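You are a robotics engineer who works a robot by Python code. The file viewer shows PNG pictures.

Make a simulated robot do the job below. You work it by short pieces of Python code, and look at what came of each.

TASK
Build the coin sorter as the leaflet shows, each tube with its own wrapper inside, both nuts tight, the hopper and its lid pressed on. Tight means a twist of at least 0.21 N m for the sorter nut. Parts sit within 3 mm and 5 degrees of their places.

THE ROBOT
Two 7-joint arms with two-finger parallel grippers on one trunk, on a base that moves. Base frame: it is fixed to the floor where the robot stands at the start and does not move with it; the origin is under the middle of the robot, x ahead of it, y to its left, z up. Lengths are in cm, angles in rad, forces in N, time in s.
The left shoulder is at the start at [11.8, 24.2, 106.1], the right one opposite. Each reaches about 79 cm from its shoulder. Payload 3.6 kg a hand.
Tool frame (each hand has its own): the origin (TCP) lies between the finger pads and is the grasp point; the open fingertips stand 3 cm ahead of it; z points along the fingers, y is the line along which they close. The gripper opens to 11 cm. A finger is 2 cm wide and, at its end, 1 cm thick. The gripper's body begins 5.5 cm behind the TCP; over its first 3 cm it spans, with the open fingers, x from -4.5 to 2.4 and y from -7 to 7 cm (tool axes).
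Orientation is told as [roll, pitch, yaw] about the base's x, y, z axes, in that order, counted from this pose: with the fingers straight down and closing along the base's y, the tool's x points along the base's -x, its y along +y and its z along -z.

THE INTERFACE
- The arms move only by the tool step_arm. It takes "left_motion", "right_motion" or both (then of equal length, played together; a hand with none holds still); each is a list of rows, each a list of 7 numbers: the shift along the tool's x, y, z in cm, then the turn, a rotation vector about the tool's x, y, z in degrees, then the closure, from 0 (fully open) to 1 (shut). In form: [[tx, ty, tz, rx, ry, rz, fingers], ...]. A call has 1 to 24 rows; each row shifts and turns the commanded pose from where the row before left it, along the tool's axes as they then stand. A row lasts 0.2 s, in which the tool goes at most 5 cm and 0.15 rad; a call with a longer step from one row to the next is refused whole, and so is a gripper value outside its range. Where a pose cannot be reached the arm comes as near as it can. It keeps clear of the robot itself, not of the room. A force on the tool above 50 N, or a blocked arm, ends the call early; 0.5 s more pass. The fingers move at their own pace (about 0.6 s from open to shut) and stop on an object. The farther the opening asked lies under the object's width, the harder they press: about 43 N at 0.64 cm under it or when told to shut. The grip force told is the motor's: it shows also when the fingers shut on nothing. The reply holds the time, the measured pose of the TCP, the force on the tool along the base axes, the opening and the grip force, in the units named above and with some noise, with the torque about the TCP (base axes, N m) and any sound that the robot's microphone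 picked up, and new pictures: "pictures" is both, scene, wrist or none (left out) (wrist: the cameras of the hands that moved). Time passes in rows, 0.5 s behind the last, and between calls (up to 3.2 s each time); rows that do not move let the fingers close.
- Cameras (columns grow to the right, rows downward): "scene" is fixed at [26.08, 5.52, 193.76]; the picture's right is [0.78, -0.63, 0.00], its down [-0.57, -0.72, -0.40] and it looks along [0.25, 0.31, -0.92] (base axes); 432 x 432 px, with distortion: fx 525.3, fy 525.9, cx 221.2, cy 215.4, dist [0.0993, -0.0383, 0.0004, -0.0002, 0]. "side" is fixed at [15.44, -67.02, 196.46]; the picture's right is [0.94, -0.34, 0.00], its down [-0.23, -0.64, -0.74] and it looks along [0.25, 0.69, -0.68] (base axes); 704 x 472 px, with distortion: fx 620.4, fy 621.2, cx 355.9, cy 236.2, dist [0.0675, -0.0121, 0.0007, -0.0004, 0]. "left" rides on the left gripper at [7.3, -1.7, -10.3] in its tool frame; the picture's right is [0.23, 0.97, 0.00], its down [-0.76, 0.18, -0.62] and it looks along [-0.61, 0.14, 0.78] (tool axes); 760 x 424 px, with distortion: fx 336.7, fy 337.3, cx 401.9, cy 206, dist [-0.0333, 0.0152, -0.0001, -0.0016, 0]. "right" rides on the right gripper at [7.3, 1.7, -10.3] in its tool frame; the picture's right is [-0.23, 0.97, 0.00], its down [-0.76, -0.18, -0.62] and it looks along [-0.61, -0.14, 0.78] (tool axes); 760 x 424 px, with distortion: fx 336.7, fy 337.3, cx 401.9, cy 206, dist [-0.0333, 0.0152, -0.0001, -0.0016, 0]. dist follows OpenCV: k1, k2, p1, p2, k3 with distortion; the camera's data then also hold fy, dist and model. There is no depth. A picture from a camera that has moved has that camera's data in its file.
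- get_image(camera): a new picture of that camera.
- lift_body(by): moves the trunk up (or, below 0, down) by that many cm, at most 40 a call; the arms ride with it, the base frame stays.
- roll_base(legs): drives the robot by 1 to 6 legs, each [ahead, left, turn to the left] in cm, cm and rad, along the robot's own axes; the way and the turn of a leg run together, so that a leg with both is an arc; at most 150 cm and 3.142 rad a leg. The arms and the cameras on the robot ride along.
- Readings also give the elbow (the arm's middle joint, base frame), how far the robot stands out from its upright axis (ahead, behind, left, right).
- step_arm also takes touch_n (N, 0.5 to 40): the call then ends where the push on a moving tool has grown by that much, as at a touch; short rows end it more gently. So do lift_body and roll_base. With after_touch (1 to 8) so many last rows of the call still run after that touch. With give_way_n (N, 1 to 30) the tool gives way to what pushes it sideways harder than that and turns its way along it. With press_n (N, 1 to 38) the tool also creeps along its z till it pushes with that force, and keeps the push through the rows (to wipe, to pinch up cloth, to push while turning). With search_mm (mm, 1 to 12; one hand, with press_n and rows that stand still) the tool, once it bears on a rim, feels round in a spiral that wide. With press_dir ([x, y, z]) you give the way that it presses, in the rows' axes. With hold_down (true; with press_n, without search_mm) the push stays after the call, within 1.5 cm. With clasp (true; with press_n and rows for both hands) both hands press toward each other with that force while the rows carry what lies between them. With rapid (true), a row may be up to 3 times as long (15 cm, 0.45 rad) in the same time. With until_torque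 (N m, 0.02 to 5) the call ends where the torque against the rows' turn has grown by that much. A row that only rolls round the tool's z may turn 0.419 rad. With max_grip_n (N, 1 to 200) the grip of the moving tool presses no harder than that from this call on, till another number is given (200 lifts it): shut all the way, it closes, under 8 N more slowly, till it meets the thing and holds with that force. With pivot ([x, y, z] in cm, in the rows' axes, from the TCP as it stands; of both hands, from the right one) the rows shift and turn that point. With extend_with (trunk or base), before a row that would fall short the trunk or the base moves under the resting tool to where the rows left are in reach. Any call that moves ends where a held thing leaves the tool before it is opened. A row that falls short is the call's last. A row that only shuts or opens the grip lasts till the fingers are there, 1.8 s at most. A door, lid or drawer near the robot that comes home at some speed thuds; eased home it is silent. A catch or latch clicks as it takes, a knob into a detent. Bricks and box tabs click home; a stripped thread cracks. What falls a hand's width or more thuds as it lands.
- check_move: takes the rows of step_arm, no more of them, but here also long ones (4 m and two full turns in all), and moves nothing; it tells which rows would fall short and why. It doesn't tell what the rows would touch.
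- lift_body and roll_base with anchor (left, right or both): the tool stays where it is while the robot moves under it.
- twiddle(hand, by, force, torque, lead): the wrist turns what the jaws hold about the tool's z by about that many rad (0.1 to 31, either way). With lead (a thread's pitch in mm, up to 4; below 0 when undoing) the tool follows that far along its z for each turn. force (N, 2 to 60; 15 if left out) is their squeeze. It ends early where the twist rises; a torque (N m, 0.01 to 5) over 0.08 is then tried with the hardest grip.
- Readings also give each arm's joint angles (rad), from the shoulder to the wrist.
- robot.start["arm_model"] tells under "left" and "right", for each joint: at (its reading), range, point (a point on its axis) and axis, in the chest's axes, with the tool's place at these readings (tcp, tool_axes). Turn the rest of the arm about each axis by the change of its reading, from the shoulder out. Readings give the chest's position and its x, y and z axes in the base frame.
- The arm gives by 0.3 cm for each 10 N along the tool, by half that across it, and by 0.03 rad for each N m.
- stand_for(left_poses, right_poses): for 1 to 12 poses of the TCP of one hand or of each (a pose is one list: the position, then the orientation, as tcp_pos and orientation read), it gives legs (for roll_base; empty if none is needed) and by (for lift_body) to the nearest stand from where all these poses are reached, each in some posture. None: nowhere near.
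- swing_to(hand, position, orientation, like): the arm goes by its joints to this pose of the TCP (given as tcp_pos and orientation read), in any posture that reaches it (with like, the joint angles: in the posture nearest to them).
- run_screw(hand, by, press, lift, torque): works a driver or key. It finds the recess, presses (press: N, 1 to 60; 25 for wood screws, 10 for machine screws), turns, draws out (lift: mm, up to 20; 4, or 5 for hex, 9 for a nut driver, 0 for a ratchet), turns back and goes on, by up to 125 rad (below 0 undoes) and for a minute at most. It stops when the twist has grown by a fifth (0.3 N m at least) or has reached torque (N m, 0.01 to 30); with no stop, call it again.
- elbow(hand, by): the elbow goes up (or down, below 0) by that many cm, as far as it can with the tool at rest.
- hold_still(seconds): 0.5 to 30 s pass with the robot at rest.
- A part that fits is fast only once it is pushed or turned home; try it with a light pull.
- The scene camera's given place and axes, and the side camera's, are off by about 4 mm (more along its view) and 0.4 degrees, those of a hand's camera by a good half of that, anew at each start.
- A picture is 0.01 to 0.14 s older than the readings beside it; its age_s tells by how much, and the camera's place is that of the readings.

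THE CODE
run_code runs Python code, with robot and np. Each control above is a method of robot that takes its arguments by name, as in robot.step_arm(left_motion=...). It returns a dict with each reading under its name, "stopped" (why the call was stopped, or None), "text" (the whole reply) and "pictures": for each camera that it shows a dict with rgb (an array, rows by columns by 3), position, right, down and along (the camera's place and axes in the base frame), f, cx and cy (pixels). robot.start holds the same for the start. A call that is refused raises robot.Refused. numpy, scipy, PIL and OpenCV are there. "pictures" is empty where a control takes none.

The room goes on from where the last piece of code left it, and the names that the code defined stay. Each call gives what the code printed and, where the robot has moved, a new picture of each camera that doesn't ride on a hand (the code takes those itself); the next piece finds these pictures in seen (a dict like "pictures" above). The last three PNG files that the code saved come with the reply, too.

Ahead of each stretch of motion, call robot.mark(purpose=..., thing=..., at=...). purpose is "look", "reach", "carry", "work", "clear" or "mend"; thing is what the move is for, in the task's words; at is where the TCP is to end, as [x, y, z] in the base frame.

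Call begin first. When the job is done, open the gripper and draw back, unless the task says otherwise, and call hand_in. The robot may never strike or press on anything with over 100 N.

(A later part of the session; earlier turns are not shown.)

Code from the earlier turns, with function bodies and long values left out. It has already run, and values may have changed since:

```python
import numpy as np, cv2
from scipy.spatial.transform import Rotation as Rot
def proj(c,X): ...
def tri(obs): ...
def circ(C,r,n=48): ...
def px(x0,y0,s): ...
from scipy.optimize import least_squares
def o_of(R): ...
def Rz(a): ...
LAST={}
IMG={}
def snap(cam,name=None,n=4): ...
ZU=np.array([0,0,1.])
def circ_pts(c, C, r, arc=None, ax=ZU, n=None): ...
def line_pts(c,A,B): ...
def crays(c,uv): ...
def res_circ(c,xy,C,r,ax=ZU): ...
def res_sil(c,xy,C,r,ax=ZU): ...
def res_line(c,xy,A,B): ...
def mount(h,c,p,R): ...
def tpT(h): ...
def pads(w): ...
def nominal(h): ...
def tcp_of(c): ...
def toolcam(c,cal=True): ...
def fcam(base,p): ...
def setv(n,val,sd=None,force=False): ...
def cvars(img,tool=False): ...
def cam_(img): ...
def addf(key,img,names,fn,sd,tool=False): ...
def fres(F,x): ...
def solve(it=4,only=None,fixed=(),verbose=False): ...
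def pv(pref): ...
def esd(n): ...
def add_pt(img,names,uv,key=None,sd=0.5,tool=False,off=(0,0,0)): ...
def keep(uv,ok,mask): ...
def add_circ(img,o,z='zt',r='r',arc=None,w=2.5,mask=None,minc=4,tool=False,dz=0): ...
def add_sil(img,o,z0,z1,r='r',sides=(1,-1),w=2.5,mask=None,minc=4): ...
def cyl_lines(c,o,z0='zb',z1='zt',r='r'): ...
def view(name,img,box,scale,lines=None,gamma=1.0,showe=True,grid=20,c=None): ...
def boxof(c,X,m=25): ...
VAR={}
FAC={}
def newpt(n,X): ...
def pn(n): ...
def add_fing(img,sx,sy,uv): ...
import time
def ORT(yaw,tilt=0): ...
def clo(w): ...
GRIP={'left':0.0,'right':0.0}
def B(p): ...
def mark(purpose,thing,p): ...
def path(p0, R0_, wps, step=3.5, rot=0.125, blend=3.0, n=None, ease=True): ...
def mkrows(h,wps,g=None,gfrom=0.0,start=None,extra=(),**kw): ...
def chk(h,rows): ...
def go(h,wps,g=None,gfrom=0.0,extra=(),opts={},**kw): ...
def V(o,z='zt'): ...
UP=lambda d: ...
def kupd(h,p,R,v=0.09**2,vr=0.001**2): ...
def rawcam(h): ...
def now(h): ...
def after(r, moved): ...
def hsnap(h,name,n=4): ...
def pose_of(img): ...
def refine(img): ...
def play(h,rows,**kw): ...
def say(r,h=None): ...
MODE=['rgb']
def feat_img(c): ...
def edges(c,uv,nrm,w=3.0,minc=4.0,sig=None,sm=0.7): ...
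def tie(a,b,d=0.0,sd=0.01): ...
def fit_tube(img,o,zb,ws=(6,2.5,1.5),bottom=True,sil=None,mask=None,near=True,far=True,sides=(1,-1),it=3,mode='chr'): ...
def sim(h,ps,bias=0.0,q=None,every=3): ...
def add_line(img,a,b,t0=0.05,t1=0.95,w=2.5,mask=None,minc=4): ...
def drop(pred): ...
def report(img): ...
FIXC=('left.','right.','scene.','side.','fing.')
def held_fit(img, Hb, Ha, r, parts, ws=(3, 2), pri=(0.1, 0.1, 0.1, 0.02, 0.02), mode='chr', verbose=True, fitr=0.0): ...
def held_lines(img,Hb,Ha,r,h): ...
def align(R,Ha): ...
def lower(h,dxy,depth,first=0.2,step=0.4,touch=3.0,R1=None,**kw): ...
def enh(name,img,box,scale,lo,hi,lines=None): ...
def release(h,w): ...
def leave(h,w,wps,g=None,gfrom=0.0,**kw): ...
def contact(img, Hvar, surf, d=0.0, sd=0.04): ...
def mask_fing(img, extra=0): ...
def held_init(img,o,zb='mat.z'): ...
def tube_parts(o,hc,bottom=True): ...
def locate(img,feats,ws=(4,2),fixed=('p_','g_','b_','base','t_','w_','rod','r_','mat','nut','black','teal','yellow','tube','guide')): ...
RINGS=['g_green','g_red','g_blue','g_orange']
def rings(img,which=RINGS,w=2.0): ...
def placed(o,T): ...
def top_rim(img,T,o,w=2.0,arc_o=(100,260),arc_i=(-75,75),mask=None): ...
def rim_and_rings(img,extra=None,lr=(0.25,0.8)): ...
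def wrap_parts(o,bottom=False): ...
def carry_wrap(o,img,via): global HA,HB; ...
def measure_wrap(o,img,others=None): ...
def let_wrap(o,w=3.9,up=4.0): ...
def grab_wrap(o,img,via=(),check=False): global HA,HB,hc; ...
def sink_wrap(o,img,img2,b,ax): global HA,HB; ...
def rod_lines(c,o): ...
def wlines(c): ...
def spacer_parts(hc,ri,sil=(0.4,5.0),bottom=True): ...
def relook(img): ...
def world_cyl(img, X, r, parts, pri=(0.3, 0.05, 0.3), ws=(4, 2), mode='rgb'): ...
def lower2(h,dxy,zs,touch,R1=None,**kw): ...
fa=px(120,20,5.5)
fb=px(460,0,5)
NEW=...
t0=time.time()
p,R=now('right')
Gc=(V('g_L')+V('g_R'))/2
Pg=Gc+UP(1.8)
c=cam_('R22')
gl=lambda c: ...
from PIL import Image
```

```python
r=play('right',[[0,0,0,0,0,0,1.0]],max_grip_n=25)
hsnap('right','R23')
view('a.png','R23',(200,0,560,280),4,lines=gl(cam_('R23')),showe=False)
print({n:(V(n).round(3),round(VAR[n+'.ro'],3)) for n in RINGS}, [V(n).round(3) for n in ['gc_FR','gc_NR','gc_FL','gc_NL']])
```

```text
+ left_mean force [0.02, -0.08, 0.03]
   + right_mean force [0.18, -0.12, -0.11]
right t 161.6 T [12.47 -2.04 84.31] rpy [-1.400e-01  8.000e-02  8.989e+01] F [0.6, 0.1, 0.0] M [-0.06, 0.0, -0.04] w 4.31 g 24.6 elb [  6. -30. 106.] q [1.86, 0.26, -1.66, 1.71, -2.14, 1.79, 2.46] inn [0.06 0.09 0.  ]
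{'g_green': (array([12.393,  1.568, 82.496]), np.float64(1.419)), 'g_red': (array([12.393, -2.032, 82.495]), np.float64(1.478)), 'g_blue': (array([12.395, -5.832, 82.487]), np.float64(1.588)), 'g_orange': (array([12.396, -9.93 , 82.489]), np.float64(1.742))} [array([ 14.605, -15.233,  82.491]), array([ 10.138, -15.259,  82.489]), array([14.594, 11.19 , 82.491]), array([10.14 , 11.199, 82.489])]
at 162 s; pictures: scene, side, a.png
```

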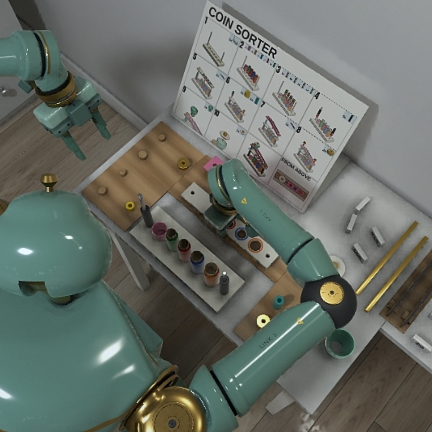

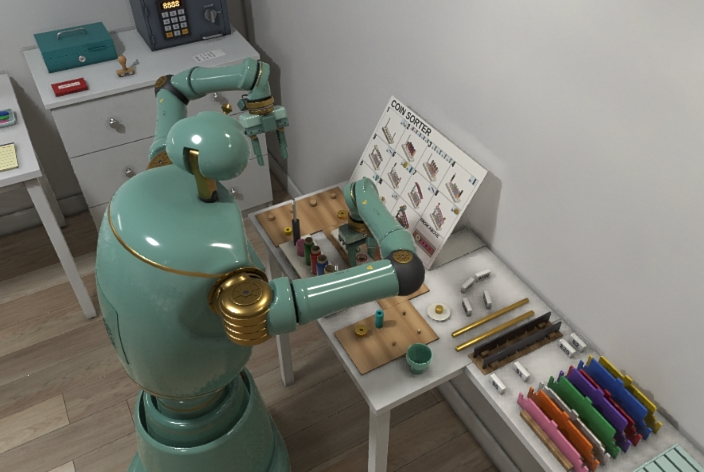

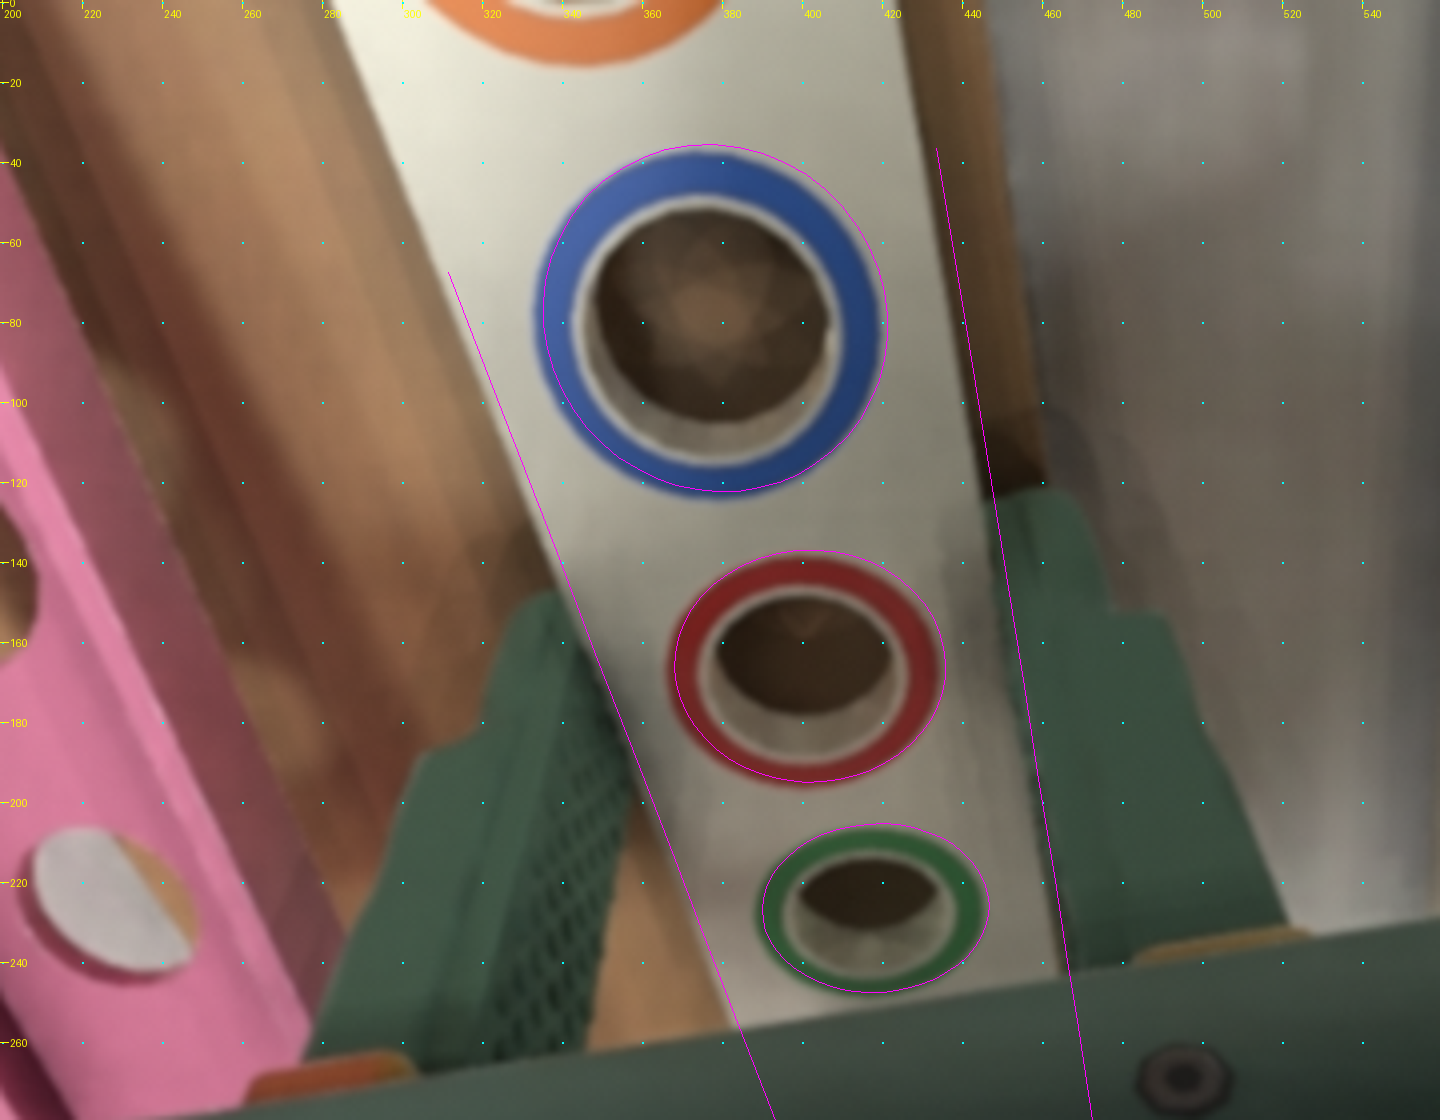

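```python
src='''
def rigid_fit(c,feats,Rm,t,pri=(0.2,0.2,0.2,0.02,0.02,0.02),ws=(4,2),mask=None,verbose=True,minc=4):
    # feats in model coords (about the model's origin): ('c',C,r,ax,arc,mode) / ('l',A,B,mode); pose: X=Rm@x+t in c's frame
    x=np.zeros(6); old=MODE[0]
    def geo(x): return Rm@Rot.from_rotvec(x[3:]).as_matrix(),t+Rm@x[:3]
    for w in ws:
        R,tt=geo(x); D=[]
        for f in feats:
            MODE[0]=f[-1]
            if f[0]=='c':
                C=R@f[1]+tt
                if (C-c['position'])@c['along']<3: continue
                uv,nr=circ_pts(c,C,f[2],f[4],R@f[3])
            else:
                s=np.linspace(0,1,80); X=(f[1]+np.outer(s,f[2]-f[1]))@R.T+tt; uv=proj(c,X); H,Wd=c['rgb'].shape[:2]
                d=X-c['position']; vis=(d@c['along']>0.55*np.linalg.norm(d,axis=1))&(uv[:,0]>4)&(uv[:,0]<Wd-5)&(uv[:,1]>4)&(uv[:,1]<H-5)
                if vis.sum()<3: continue
                uv,nr=line_pts(c,X[vis][0],X[vis][-1])
            e=keep(*edges(c,uv,nr,w,minc),mask)
            if len(e)>3: D.append((f,e,crays(c,e)))
        def F(x,split=False):
            R,tt=geo(x); o=[]
            for f,e,xy in D:
                q=res_circ(c,xy,R@f[1]+tt,f[2],R@f[3]) if f[0]=='c' else res_line(c,xy,R@f[1]+tt,R@f[2]+tt)
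                o.append(q if split else np.sign(q)*np.sqrt(np.log1p((q/0.7)**2))*0.7/esd(len(q)))
            return o if split else np.r_[np.concatenate(o),x/np.array(pri)]
        s=least_squares(F,x); x=s.x
    MODE[0]=old; sd=np.sqrt(np.diag(np.linalg.inv(s.jac.T@s.jac)))
    if verbose: print('rigid d',x[:3].round(3),'deg',np.degrees(x[3:]).round(2),'sd',sd[:3].round(3),np.degrees(sd[3:]).round(2),'res',[(d[0][0],len(q),round(float(np.median(q)),2),round(float(q.std()),2)) for d,q in zip(D,F(x,True))])
    return geo(x)
def feat_lines(c,feats,R,t):
    L=[]
    for f in feats:
        if f[0]=='c':
            if (R@f[1]+t-c['position'])@c['along']>3: L.append(circ_pts(c,R@f[1]+t,f[2],f[4],R@f[3],90)[0])
        else:
            X=np.linspace(f[1],f[2],60)@R.T+t; d=X-c['position']; X=X[d@c['along']>0.55*np.linalg.norm(d,axis=1)]
            if len(X)>1: L.append(proj(c,X))
    return L
'''
open('lib10.py','w').write(src); exec(src)
GC=(V('g_L')+V('g_R'))/2
GF=[('c',V(n)-GC,VAR[n+'.ro'],ZU,None,'chr') for n in RINGS]+[('l',V(a)-GC,V(b)-GC,'rgb') for a,b in [('gc_FR','gc_FL'),('gc_NR','gc_NL')]]
for img in ['R22','R23']:
    p,R=pose_of(img)
    GR,Gt=rigid_fit(toolcam(IMG[img]),GF,R.T,R.T@(GC-p),mask=mask_fing(img))
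    print(img,'Gt',Gt.round(3),'rot',np.degrees(Rot.from_matrix(ORT(90)@GR).as_rotvec()).round(2))
    print(' world by readings',(p+R@Gt).round(3),np.degrees(Rot.from_matrix(R@GR).as_rotvec()).round(2))
print(GC,V('g_L')-GC,V('g_R')-GC,V('rodL'),V('rodR'),VAR['g_L.r'],VAR['g_R.r'])
```

```text
rigid d [ 0.034  0.018 -0.043] deg [ 0.54 -0.04  0.15] sd [0.003 0.005 0.012] [0.18 0.4  0.05] res [('c', 56, -0.08, 0.22), ('c', 90, -0.11, 0.25), ('c', 90, 0.21, 0.28), ('c', 19, -0.1, 0.18), ('l', 28, 0.07, 0.14), ('l', 26, 0.42, 0.09)]
R22 Gt [-0.08   0.016  1.866] rot [ 0.86 -0.06  0.25]
 world by readings [12.423 -2.007 82.443] [ 0.54 -0.04  0.15]
rigid d [ 0.105  0.055 -0.011] deg [0.59 0.19 0.21] sd [0.003 0.005 0.011] [0.16 0.4  0.05] res [('c', 56, -0.08, 0.15), ('c', 90, -0.14, 0.21), ('c', 90, 0.2, 0.28), ('c', 20, -0.15, 0.25), ('l', 19, 0.06, 0.12), ('l', 11, 0.26, 0.1)]
R23 Gt [-0.069 -0.022  1.835] rot [0.67 0.33 0.32]
 world by readings [12.494 -1.97  82.475] [0.59 0.19 0.21]
[12.38909554 -2.02537027 82.48617432] [-1.96466981e-03  1.14958916e+01 -2.65769983e-04] [ 1.96466981e-03 -1.14958916e+01  2.65769983e-04] [ 0.20436352 11.31321764 97.74018156] [  0.22758193 -11.68081826  94.76204485] 0.44714530702209465 0.4438344997103434
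at 162 s; pictures: none, as the robot has not moved
```

```python
p,R=pose_of('R23')
GR,Gt=rigid_fit(toolcam(IMG['R23']),GF,R.T,R.T@(GC-p),mask=mask_fing('R23'),pri=(0.2,0.2,0.2,0.002,0.002,0.02))
SC=(V('rodL')+V('rodR'))/2; d=V('rodL')-V('rodR'); SY=np.arctan2(-d[0],d[1]); dg=V('g_L')-V('g_R'); GY=np.arctan2(-dg[0],dg[1])
Rw=Rz(SY-GY)   # wanted plate rotation in the world
R1=Rw@GR.T; 
p1=np.array([SC[0],SC[1],99.7])-R1@Gt
print(p1,np.degrees(o_of(R1)),np.degrees([SY,GY]))
p0,Rn=now('right')
mark('carry','guide plate',p1-UP(8.25))
wps=[(p0+UP(6),Rn),(np.array([9.0,-1.4,100.5]),R1),(np.array([4.0,-0.6,102.2]),R1),(p1,R1)]
rows,ps=mkrows('right',wps,step=2.8); print(np.round([q[0] for q in ps],1))
r=go('right',wps,step=2.8)
hsnap('right','R24'); hsnap('left','L26'); snap('scene','S30',8)
Image.fromarray(np.uint8(np.clip(np.vstack([IMG['R24']['rgb'],IMG['L26']['rgb']]),0,255))).resize((1330,1484),Image.LANCZOS).save('a.png')
```

```text
rigid d [ 0.104  0.051 -0.008] deg [0.23 0.05 0.14] sd [0.003 0.004 0.01 ] [0.09 0.11 0.04] res [('c', 56, -0.18, 0.14), ('c', 90, -0.09, 0.22), ('c', 90, 0.16, 0.27), ('c', 19, -0.12, 0.2), ('l', 20, -0.05, 0.12), ('l', 11, 0.45, 0.06)]
[  0.18786013  -0.23876439 101.53233448] [-0.19124766  0.31412626 89.80509126] [0.05785485 0.00979196]
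[[ 12.5  -2.   85.2]
 [ 12.5  -2.   87.7]
 [ 12.3  -2.   90.4]
 [ 11.5  -1.9  93. ]
 [ 10.7  -1.7  95.6]
 [  9.8  -1.5  98.2]
 [  8.5  -1.3 100.4]
 [  6.1  -0.9 101.5]
 [  3.5  -0.6 102. ]
 [  1.1  -0.3 101.7]
 [  0.2  -0.2 101.5]]
11 rows -> [  0.19  -0.24 101.53]
right t 164.3 T [  0.18  -0.2  101.47] rpy [-0.25  0.51 89.86] F [0.6, -0.3, -0.4] M [-0.04, -0.02, -0.01] w 4.3 g 24.1 elb [  4. -28. 116.] q [2.16, 0.21, -1.37, 1.97, -1.9, 2.09, 2.68] inn [-0.01  0.05 -0.08]
at 164 s; pictures: scene, side, a.png
```

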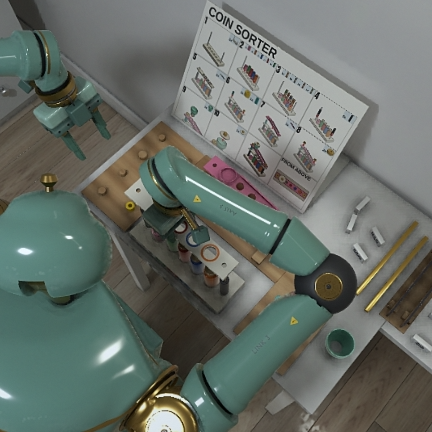

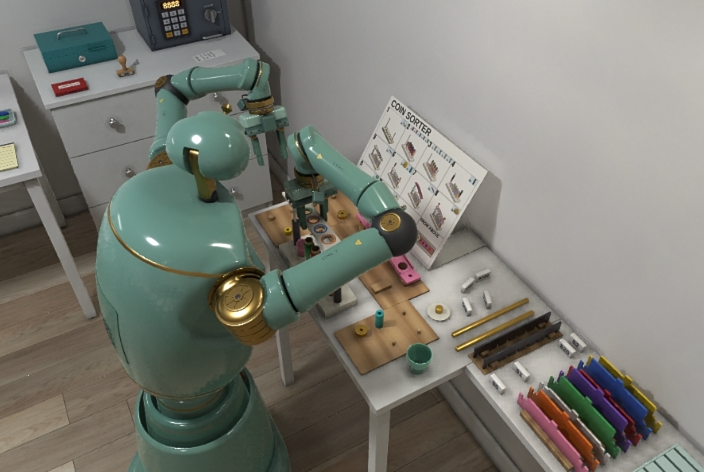

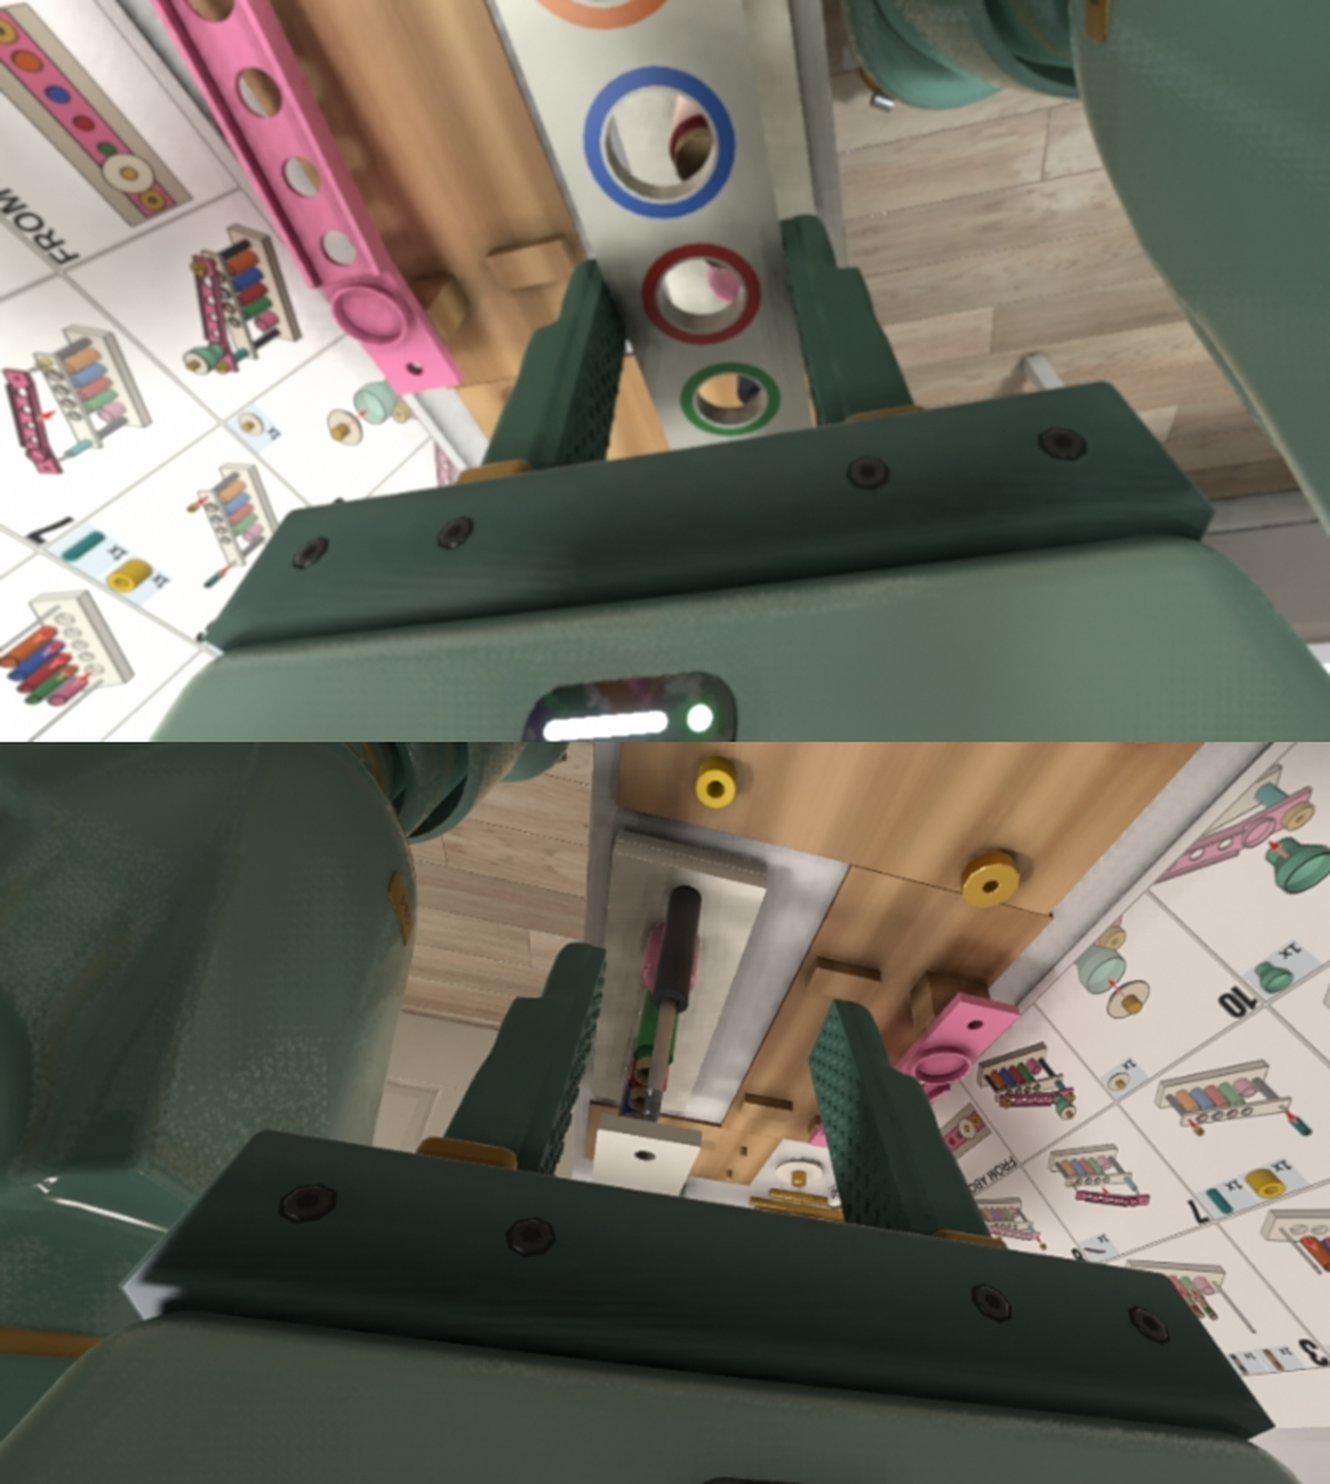

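```python
print([k for k in VAR if k.startswith(('rh_','r_','rc_','rr_','nut','yellow','teal','rod','b_'))])
RH=['rh_green','rh_red','rh_blue','rh_orange']
print([ (k[0],k[1]) for k in FAC if k[0] in('L25','R22','R21')])
GR2,Gt2=rigid_fit(toolcam(IMG['R24']),GF,GR,Gt,mask=mask_fing('R24'),pri=(0.2,0.2,0.2,0.02,0.02,0.02))
GR3,Gt3=rigid_fit(toolcam(IMG['R23']),GF,GR,Gt,mask=mask_fing('R23'),pri=(0.2,0.2,0.2,0.02,0.02,0.02))
p,R=pose_of('R24'); Rw_,tw=R@GR,p+R@Gt
hL=Rw_@(V('g_L')-GC)+tw; hR=Rw_@(V('g_R')-GC)+tw
print('hL',hL.round(3),V('rodL').round(3),'hR',hR.round(3),V('rodR').round(3))
img='L26'
for w in (3,1.5):
    add_circ(img,'yellow',r='ri',w=w); add_circ(img,'r_L',w=w); add_sil(img,'rodL',91,95,r='rod.r',w=w)
    add_line(img,'b_FL','b_FR',0.05,0.6,w=w); add_line(img,'b_NL','b_FL',0.05,0.95,w=w)
    if 'nut1.ri' in VAR: add_circ(img,'nut1',r='ri',w=w)
    solve(2,only=lambda k:k[0]==img,fixed=FIXC+('g_','b_','yellow','nut','r_','rod'))
report(img); pv(img)
c=cam_(img)
GE=[('l',V('gc_NL')-GC,V('gc_FL')-GC,'rgb'),('c',V('g_L')-GC,VAR['g_L.r'],ZU,None,'rgb'),('l',V('gc_NL')-GC,V('gc_NL')-GC+[0,-4,0],'rgb'),('l',V('gc_FL')-GC,V('gc_FL')-GC+[0,-4,0],'rgb')]
view('a.png',img,(320,180,420,270),12,lines=feat_lines(c,GE,Rw_,tw)+rod_lines(c,'rodL'),showe=False)
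```

```text
['nut1.u', 'nut1.v', 'nut1.zt', 'yellow.u', 'yellow.v', 'yellow.zt', 'r_L.u', 'r_L.v', 'r_L.zt', 'r_ring.u', 'r_ring.v', 'r_ring.zt', 'r_R.u', 'r_R.v', 'r_R.zt', 'rodL_top.u', 'rodL_top.v', 'rodL_top.zt', 'rodL_bot.u', 'rodL_bot.v', 'rodL_bot.zt', 'rodR_top.u', 'rodR_top.v', 'rodR_top.zt', 'rodR_bot.u', 'rodR_bot.v', 'rodR_bot.zt', 'b_FL.u', 'b_FL.v', 'b_FL.zt', 'b_NL.u', 'b_NL.v', 'b_NL.zt', 'b_FR.u', 'b_FR.v', 'b_FR.zt', 'b_NR.u', 'b_NR.v', 'b_NR.zt', 'teal.u', 'teal.v', 'teal.zt', 'nut2.u', 'nut2.v', 'nut2.zt', 'nut2.r', 'nut2.ri', 'yellow.r', 'yellow.ri', 'teal.r', 'teal.ri', 'rodL.u', 'rodL.v', 'rodL.zt', 'rodR.u', 'rodR.v', 'rodR.zt', 'rod.r', 'rod.rt', 'rh_orange.u', 'rh_orange.v', 'rh_orange.zt', 'rh_blue.u', 'rh_blue.v', 'rh_blue.zt', 'rh_red.u', 'rh_red.v', 'rh_red.zt', 'rh_green.u', 'rh_green.v', 'rh_green.zt', 'rc_FR.u', 'rc_FR.v', 'rc_FR.zt', 'rc_NR.u', 'rc_NR.v', 'rc_NR.zt', 'rc_NL.u', 'rc_NL.v', 'rc_NL.zt', 'rc_FL.u', 'rc_FL.v', 'rc_FL.zt', 'rr_FR.u', 'rr_FR.v', 'rr_FR.zt', 'rr_FL.u', 'rr_FL.v', 'rr_FL.zt', 'r_L.r', 'r_R.r']
[('R21', 'c:g_red:zt:ro'), ('R21', 'c:g_blue:zt:ro'), ('R21', 'c:g_orange:zt:ro'), ('R21', 'c:g_R:zt:r'), ('R21', 'l:b_FL:b_FR'), ('R21', 'l:b_NL:b_NR'), ('R21', 'l:b_FR:b_NR'), ('R21', 'l:gc_FL:gc_FR'), ('R21', 'c:r_R:zt:r')]
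rigid d [ 0.005  0.01  -0.015] deg [0.46 0.4  0.13] sd [0.004 0.005 0.012] [0.17 0.4  0.05] res [('c', 56, -0.06, 0.17), ('c', 90, -0.02, 0.23), ('c', 90, 0.27, 0.38), ('c', 20, -0.12, 0.26), ('l', 20, 0.07, 0.17), ('l', 6, 0.48, 0.22)]
rigid d [ 0.001  0.004 -0.003] deg [0.38 0.14 0.08] sd [0.003 0.005 0.011] [0.16 0.39 0.05] res [('c', 56, -0.08, 0.15), ('c', 90, -0.14, 0.2), ('c', 90, 0.2, 0.3), ('c', 20, -0.13, 0.25), ('l', 20, 0.05, 0.14), ('l', 11, 0.24, 0.11)]
hL [ 0.188 11.349 99.593] [ 0.204 11.313 97.74 ] hR [  0.235 -11.643  99.672] [  0.228 -11.681  94.762]
L26 {'c:yellow:zt:ri': (16, -0.01, 0.13), 'c:r_L:zt:r': (16, -0.23, 0.23), 's:rodL:rod.r:1': (18, 0.13, 0.21), 's:rodL:rod.r:-1': (18, 0.0, 0.57), 'l:b_FL:b_FR': (28, -0.0, 0.09), 'l:b_NL:b_FL': (27, -0.09, 0.55)}
L26 n0=-0.028(0.024) n1=-0.066(0.031) n2=-0.036(0.030) n3=0.001(0.001) n4=-0.001(0.001) n5=-0.000(0.001)
at 164 s; pictures: a.png
```

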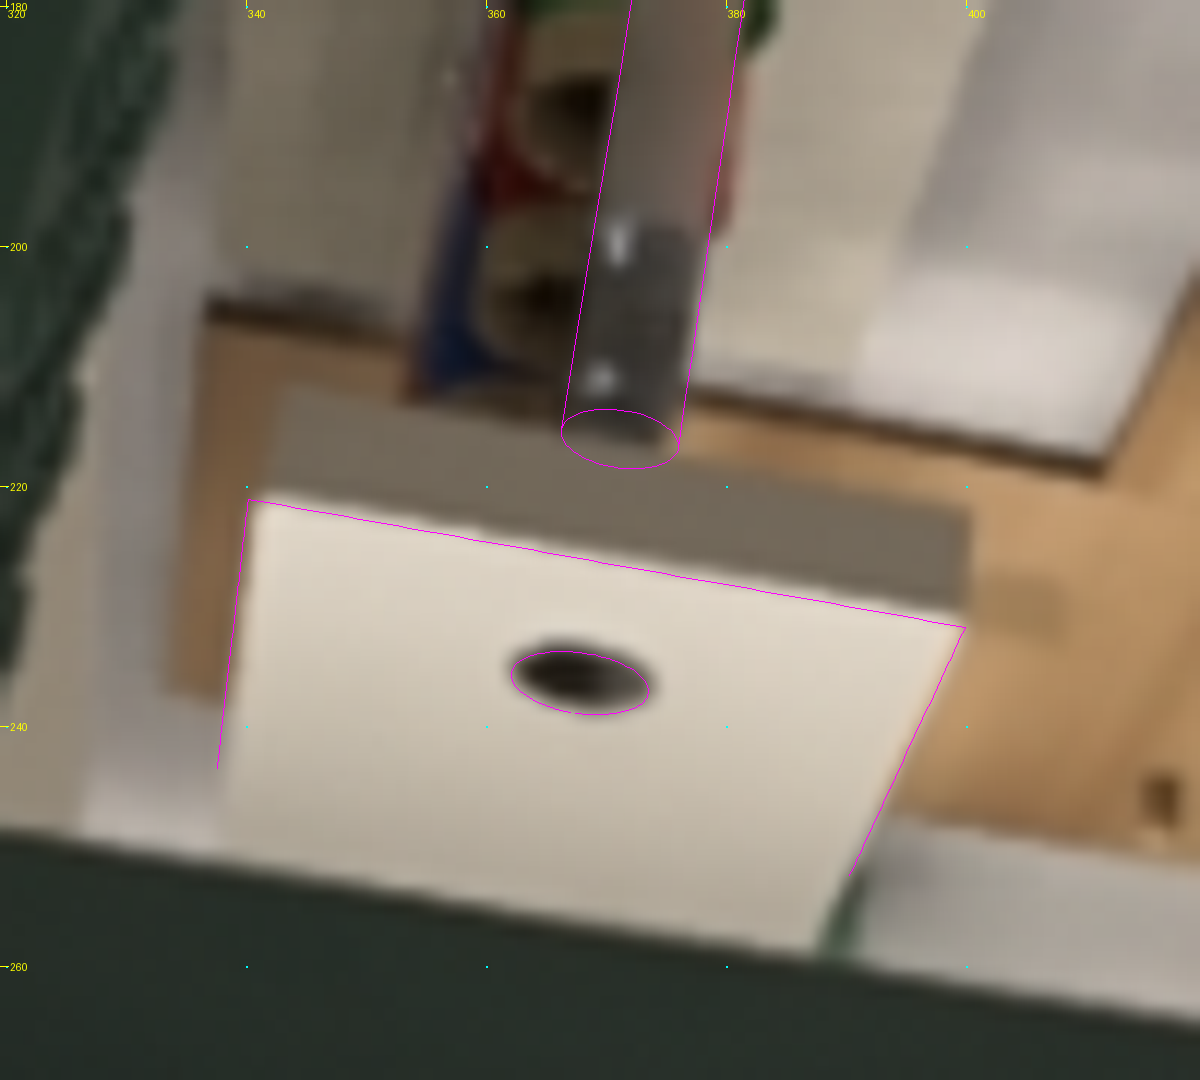

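```python
mark('carry','guide plate',p1-UP(8.35))
zs=list(np.r_[0.35,0.7,1.0,np.arange(1.5,7.9,0.5),7.85,8.1,8.3,8.5,8.7]); print(len(zs))
r=lower2('right',(0.0,-0.02),zs,4.5)
hsnap('right','R25'); hsnap('left','L27')
Image.fromarray(np.uint8(np.clip(np.vstack([IMG['R25']['rgb'],IMG['L27']['rgb']]),0,255))).resize((1330,1484),Image.LANCZOS).save('a.png')
```

```text
21
   + stopped in row 16 (right hand) the force on the tool changed by as much as was asked; the commanded pose now lies on the row's line, as far along as the tool got
   STOPPED stopped in row 16 (right hand): the force on the tool changed by as much as was asked; the commanded pose now lies on the row's line, as far along as the tool got
right t 168.0 T [ 0.11 -0.24 95.03] rpy [-0.38  0.9  89.89] F [0.2, 1.4, -2.0] M [0.04, 0.01, 0.05] w 4.31 g 24.6 elb [  5. -28. 112.] q [2.04, 0.2, -1.46, 2.05, -2.0, 2.0, 2.77] inn [-0.01  0.05 -0.08]
went [-0.07 -0.04 -6.44]
at 168 s; pictures: scene, side, a.png
```

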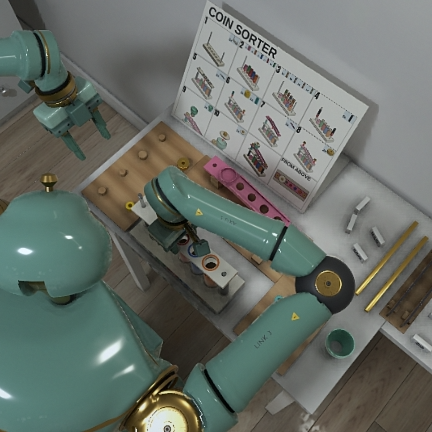

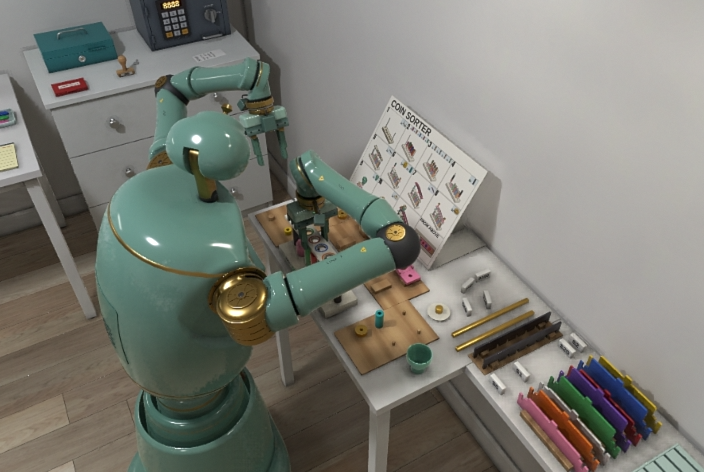

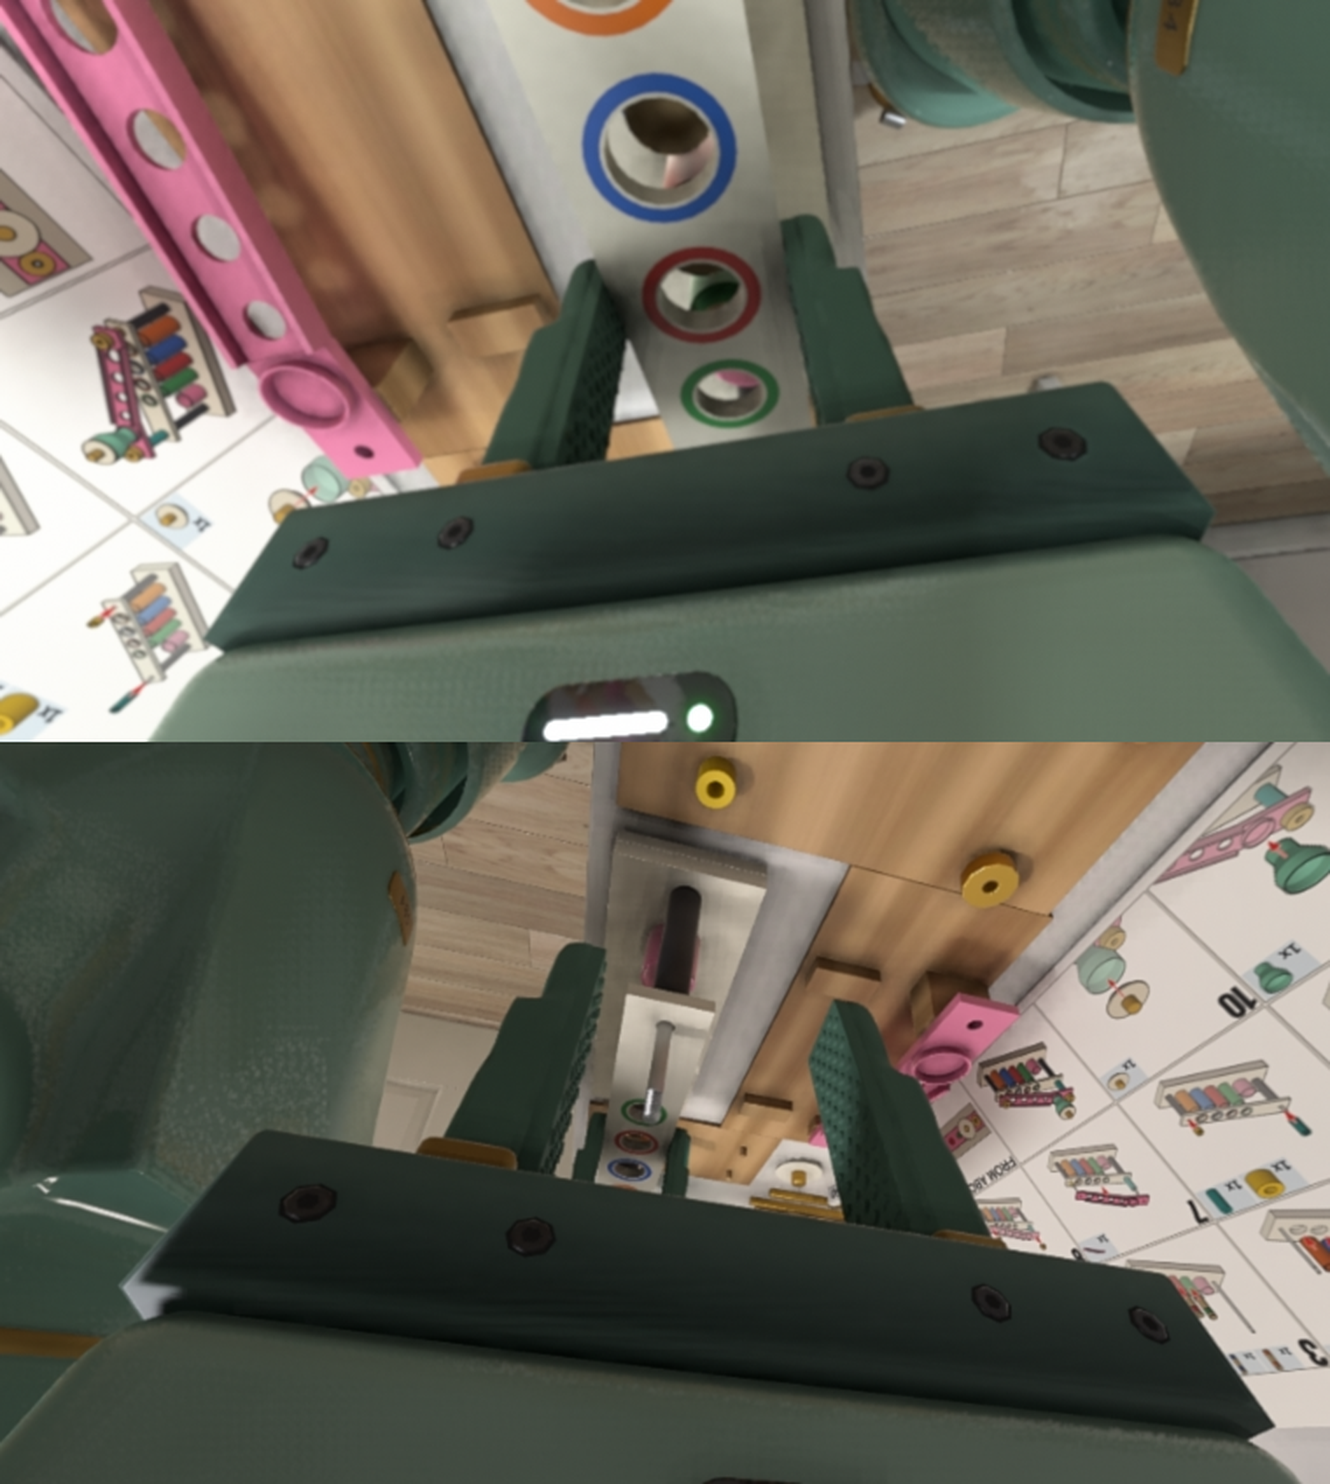

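```python
GR2,Gt2=rigid_fit(toolcam(IMG['R25']),GF,GR,Gt,mask=mask_fing('R25'),pri=(0.3,0.3,0.3,0.2,0.02,0.02),ws=(6,4,2))
p,R=pose_of('R25'); Rw_,tw=R@GR2,p+R@Gt2
hL=Rw_@(V('g_L')-GC)+tw; hR=Rw_@(V('g_R')-GC)+tw
print('hL',hL.round(3),V('rodL').round(3),'hR',hR.round(3),V('rodR').round(3),np.degrees(Rot.from_matrix(Rw_).as_rotvec()))
snap('scene','S31',12); snap('side','D31',12)
GE2=GE+[('c',V('g_R')-GC,VAR['g_R.r'],ZU,None,'rgb'),('l',V('gc_NR')-GC,V('gc_FR')-GC,'rgb')]+GF
c=cam_('S31'); view('a.png','S31',boxof(c,np.array([hR,tw]),22),14,lines=feat_lines(c,GE2,Rw_,tw)+rod_lines(c,'rodR')[:1],showe=False)
view('b.png','S31',boxof(c,np.array([hR]),22),22,showe=False)
c=cam_('L27'); view('c.png','L27',(320,120,430,270),8,lines=feat_lines(c,GE2,Rw_,tw)+rod_lines(c,'rodL'),showe=False)
```

```text
rigid d [ 0.003  0.042 -0.021] deg [-3.71  0.45 -0.05] sd [0.004 0.005 0.012] [0.13 0.37 0.05] res [('c', 63, -0.08, 0.2), ('c', 90, 0.05, 0.27), ('c', 90, 0.29, 0.39), ('c', 22, -0.16, 0.26), ('l', 14, -0.07, 0.21), ('l', 9, 0.26, 0.21)]
hL [ 0.126 11.303 92.314] [ 0.204 11.313 97.74 ] hR [  0.165 -11.625  94.037] [  0.228 -11.681  94.762] [-4.29724395  0.25650264  0.0780262 ]
at 168 s; pictures: a.png, b.png, c.png
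```

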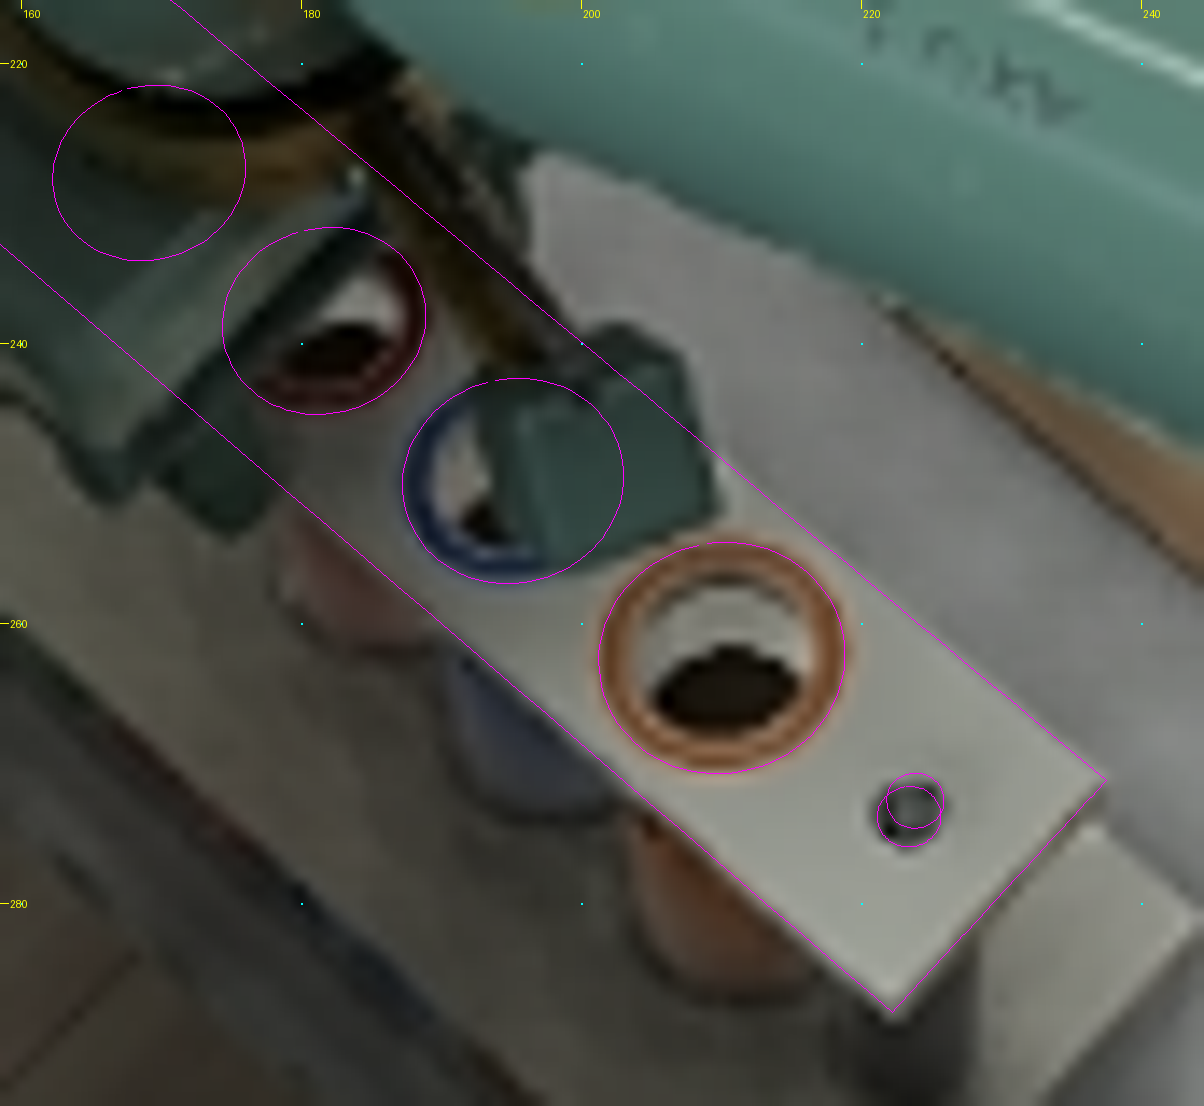

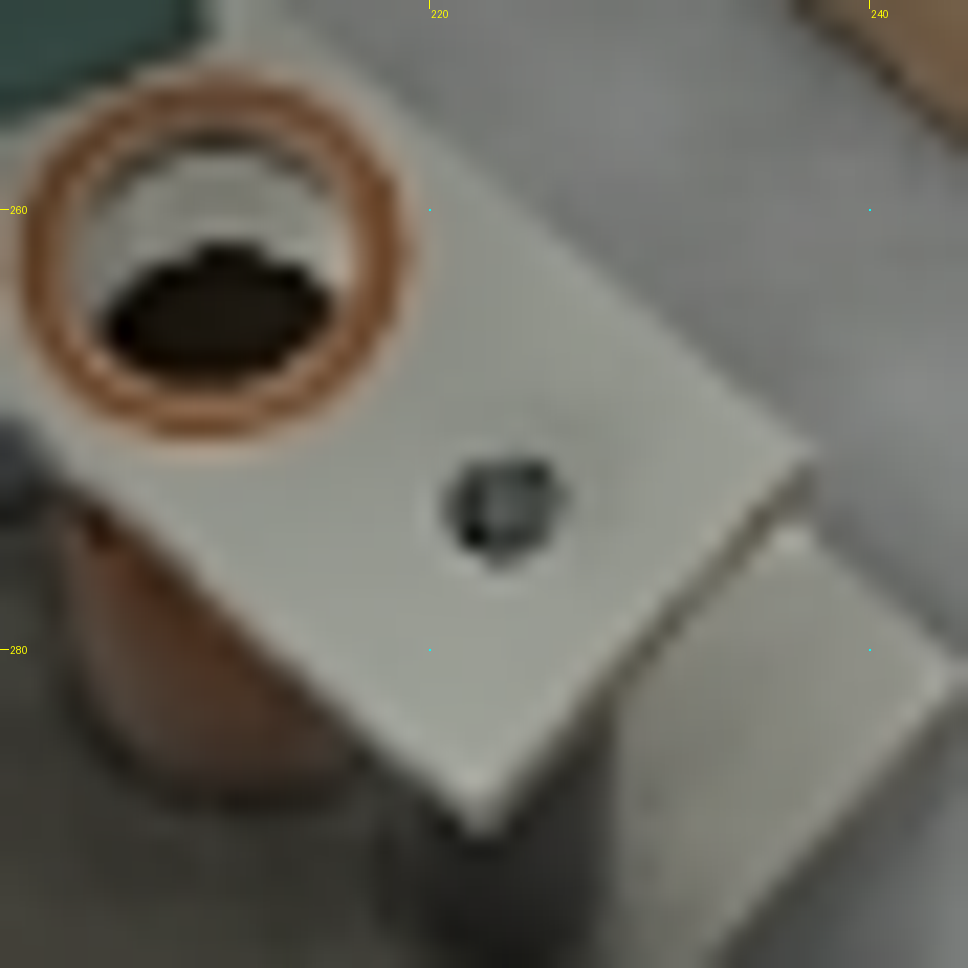

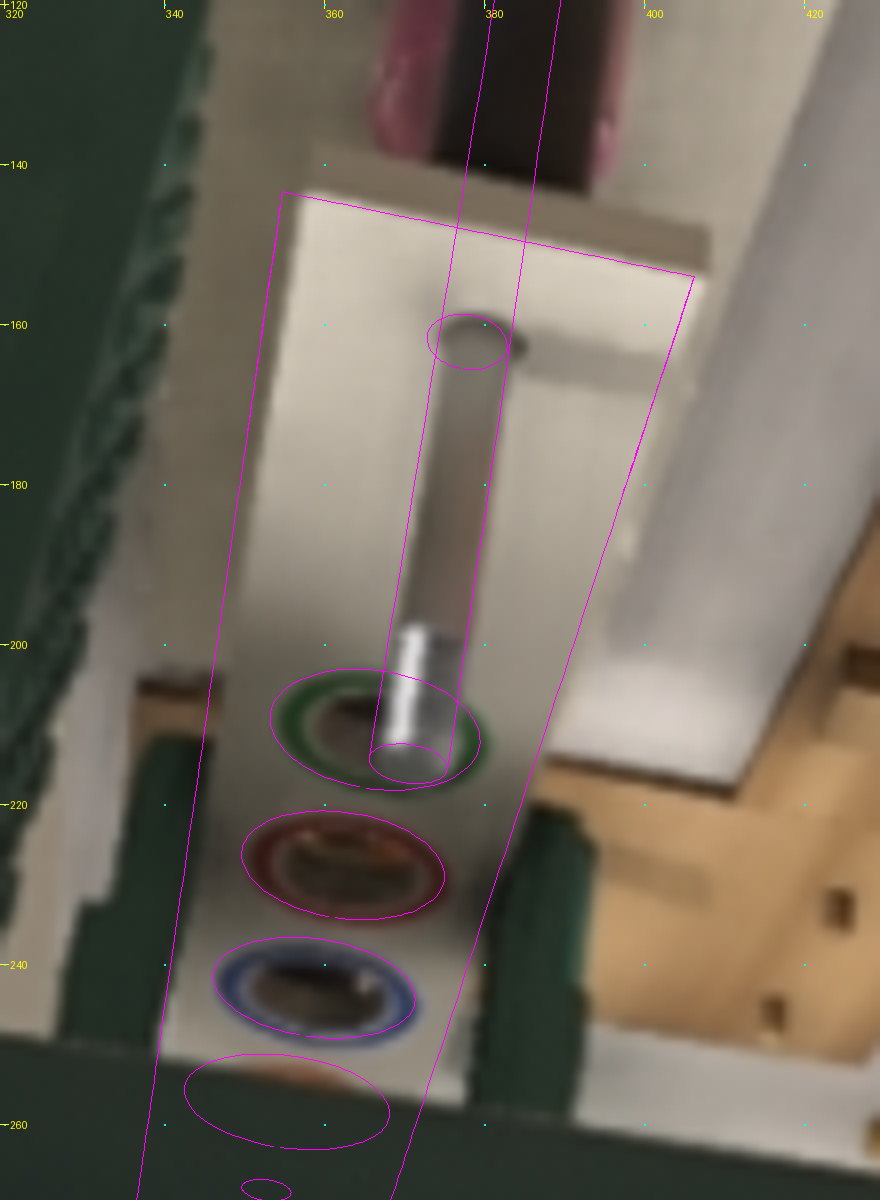

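```python
def lockL(img):
    for w in (3,1.5):
        add_circ(img,'yellow',r='ri',w=w); add_circ(img,'r_L',w=w); add_sil(img,'rodL',95.6,97.4,r='rod.r',w=w)
        add_line(img,'b_FL','b_FR',0.05,0.6,w=w); add_line(img,'b_NL','b_FL',0.05,0.95,w=w)
        solve(2,only=lambda k:k[0]==img,fixed=FIXC+('g_','b_','yellow','nut','r_','rod'))
    report(img); pv(img)
for i in range(6): VAR[f'L27.n{i}']=0
lockL('L27')
c=cam_('L27')
FL_=[GE[0],('l',V('gc_NL')-GC,V('gc_NL')-GC+[0,-9,0],'rgb'),('l',V('gc_FL')-GC,V('gc_FL')-GC+[0,-6,0],'rgb')]+GF[1:3]
Ra,ta=rigid_fit(c,FL_,Rw_,tw,pri=(0.2,0.05,0.1,0.005,0.005,0.02),ws=(3,2))
print('left cam: hL',(Ra@(V('g_L')-GC)+ta).round(3),'hR',(Ra@(V('g_R')-GC)+ta).round(3),ta.round(3))
c=cam_('S31')
FS_=[('l',V('gc_NR')-GC,V('gc_FR')-GC,'rgb'),('l',V('gc_NR')-GC,V('gc_NR')-GC+[0,12,0],'rgb'),('l',V('gc_FR')-GC,V('gc_FR')-GC+[0,5,0],'rgb'),GF[3]]
Rb,tb=rigid_fit(c,FS_,Rw_,tw,pri=(0.2,0.2,0.05,0.003,0.003,0.005),ws=(2,1.5))
print('scene cam: hL',(Rb@(V('g_L')-GC)+tb).round(3),'hR',(Rb@(V('g_R')-GC)+tb).round(3))
img='R25'
for w in (3,1.5):
    add_circ(img,'r_L',w=w); add_line(img,'b_NL','b_NR',0.45,0.8,w=w,mask=mask_fing(img)); add_line(img,'rc_NL','rc_FL',0.05,0.95,w=w);add_line(img,'rc_NL','rc_NR',0.02,0.9,w=w)
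    solve(2,only=lambda k:k[0]==img,fixed=FIXC+('g_','b_','yellow','nut','r_','rod','rc_'))
report(img); pv(img)
p,R=pose_of('R25'); Rw_,tw=R@GR2,p+R@Gt2
print('right cam: hL',(Rw_@(V('g_L')-GC)+tw).round(3),'hR',(Rw_@(V('g_R')-GC)+tw).round(3),p.round(3),np.degrees(o_of(R)).round(2))
view('a.png',img,(0,0,520,300),2.8)
print(LAST['right_wrist_force'],LAST['right_moment'])
```

```text
L27 {'c:yellow:zt:ri': (16, -0.09, 0.12), 'c:r_L:zt:r': (16, -0.21, 0.22), 's:rodL:rod.r:1': (9, -0.78, 0.77), 's:rodL:rod.r:-1': (9, -0.27, 0.4), 'l:b_FL:b_FR': (28, 0.04, 0.13), 'l:b_NL:b_FL': (25, -0.13, 0.64)}
L27 n0=-0.048(0.023) n1=-0.070(0.031) n2=-0.063(0.030) n3=0.001(0.001) n4=-0.000(0.001) n5=0.000(0.001)
rigid d [ 0.038 -0.012 -0.029] deg [-0.71 -0.06 -0.41] sd [0.013 0.041 0.03 ] [0.1  0.24 0.08] res [('l', 17, -0.01, 0.07), ('l', 19, -0.13, 0.15), ('l', 13, 0.18, 1.13), ('c', 38, 0.4, 0.48), ('c', 39, 0.46, 0.44)]
left cam: hL [ 0.246 11.277 92.144] hR [  0.122 -11.627  94.151] [ 0.184 -0.175 93.147]
rigid d [-0.001  0.043  0.011] deg [ 0.01 -0.05  0.  ] sd [0.035 0.026 0.05 ] [0.17 0.17 0.2 ] res [('l', 7, -0.03, 0.37), ('l', 19, -0.14, 0.26), ('l', 8, 0.11, 0.36), ('c', 27, 0.53, 0.16)]
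scene cam: hL [ 0.124 11.346 92.323] hR [  0.165 -11.581  94.042]
R25 {'c:r_L:zt:r': (16, -0.26, 0.28), 'l:b_NL:b_NR': (29, 0.03, 0.1), 'l:rc_NL:rc_FL': (12, 0.03, 0.36), 'l:rc_NL:rc_NR': (20, 0.05, 1.01)}
R25 n0=-0.035(0.025) n1=-0.041(0.032) n2=0.074(0.025) n3=0.000(0.001) n4=0.000(0.001) n5=-0.000(0.001)
right cam: hL [ 0.157 11.302 92.224] hR [  0.204 -11.624  93.955] [ 0.144 -0.239 94.944] [-0.38  0.92 89.91]
[0.2, 1.4, -2.0] [0.04, 0.01, 0.05]
at 168 s; pictures: a.png
```

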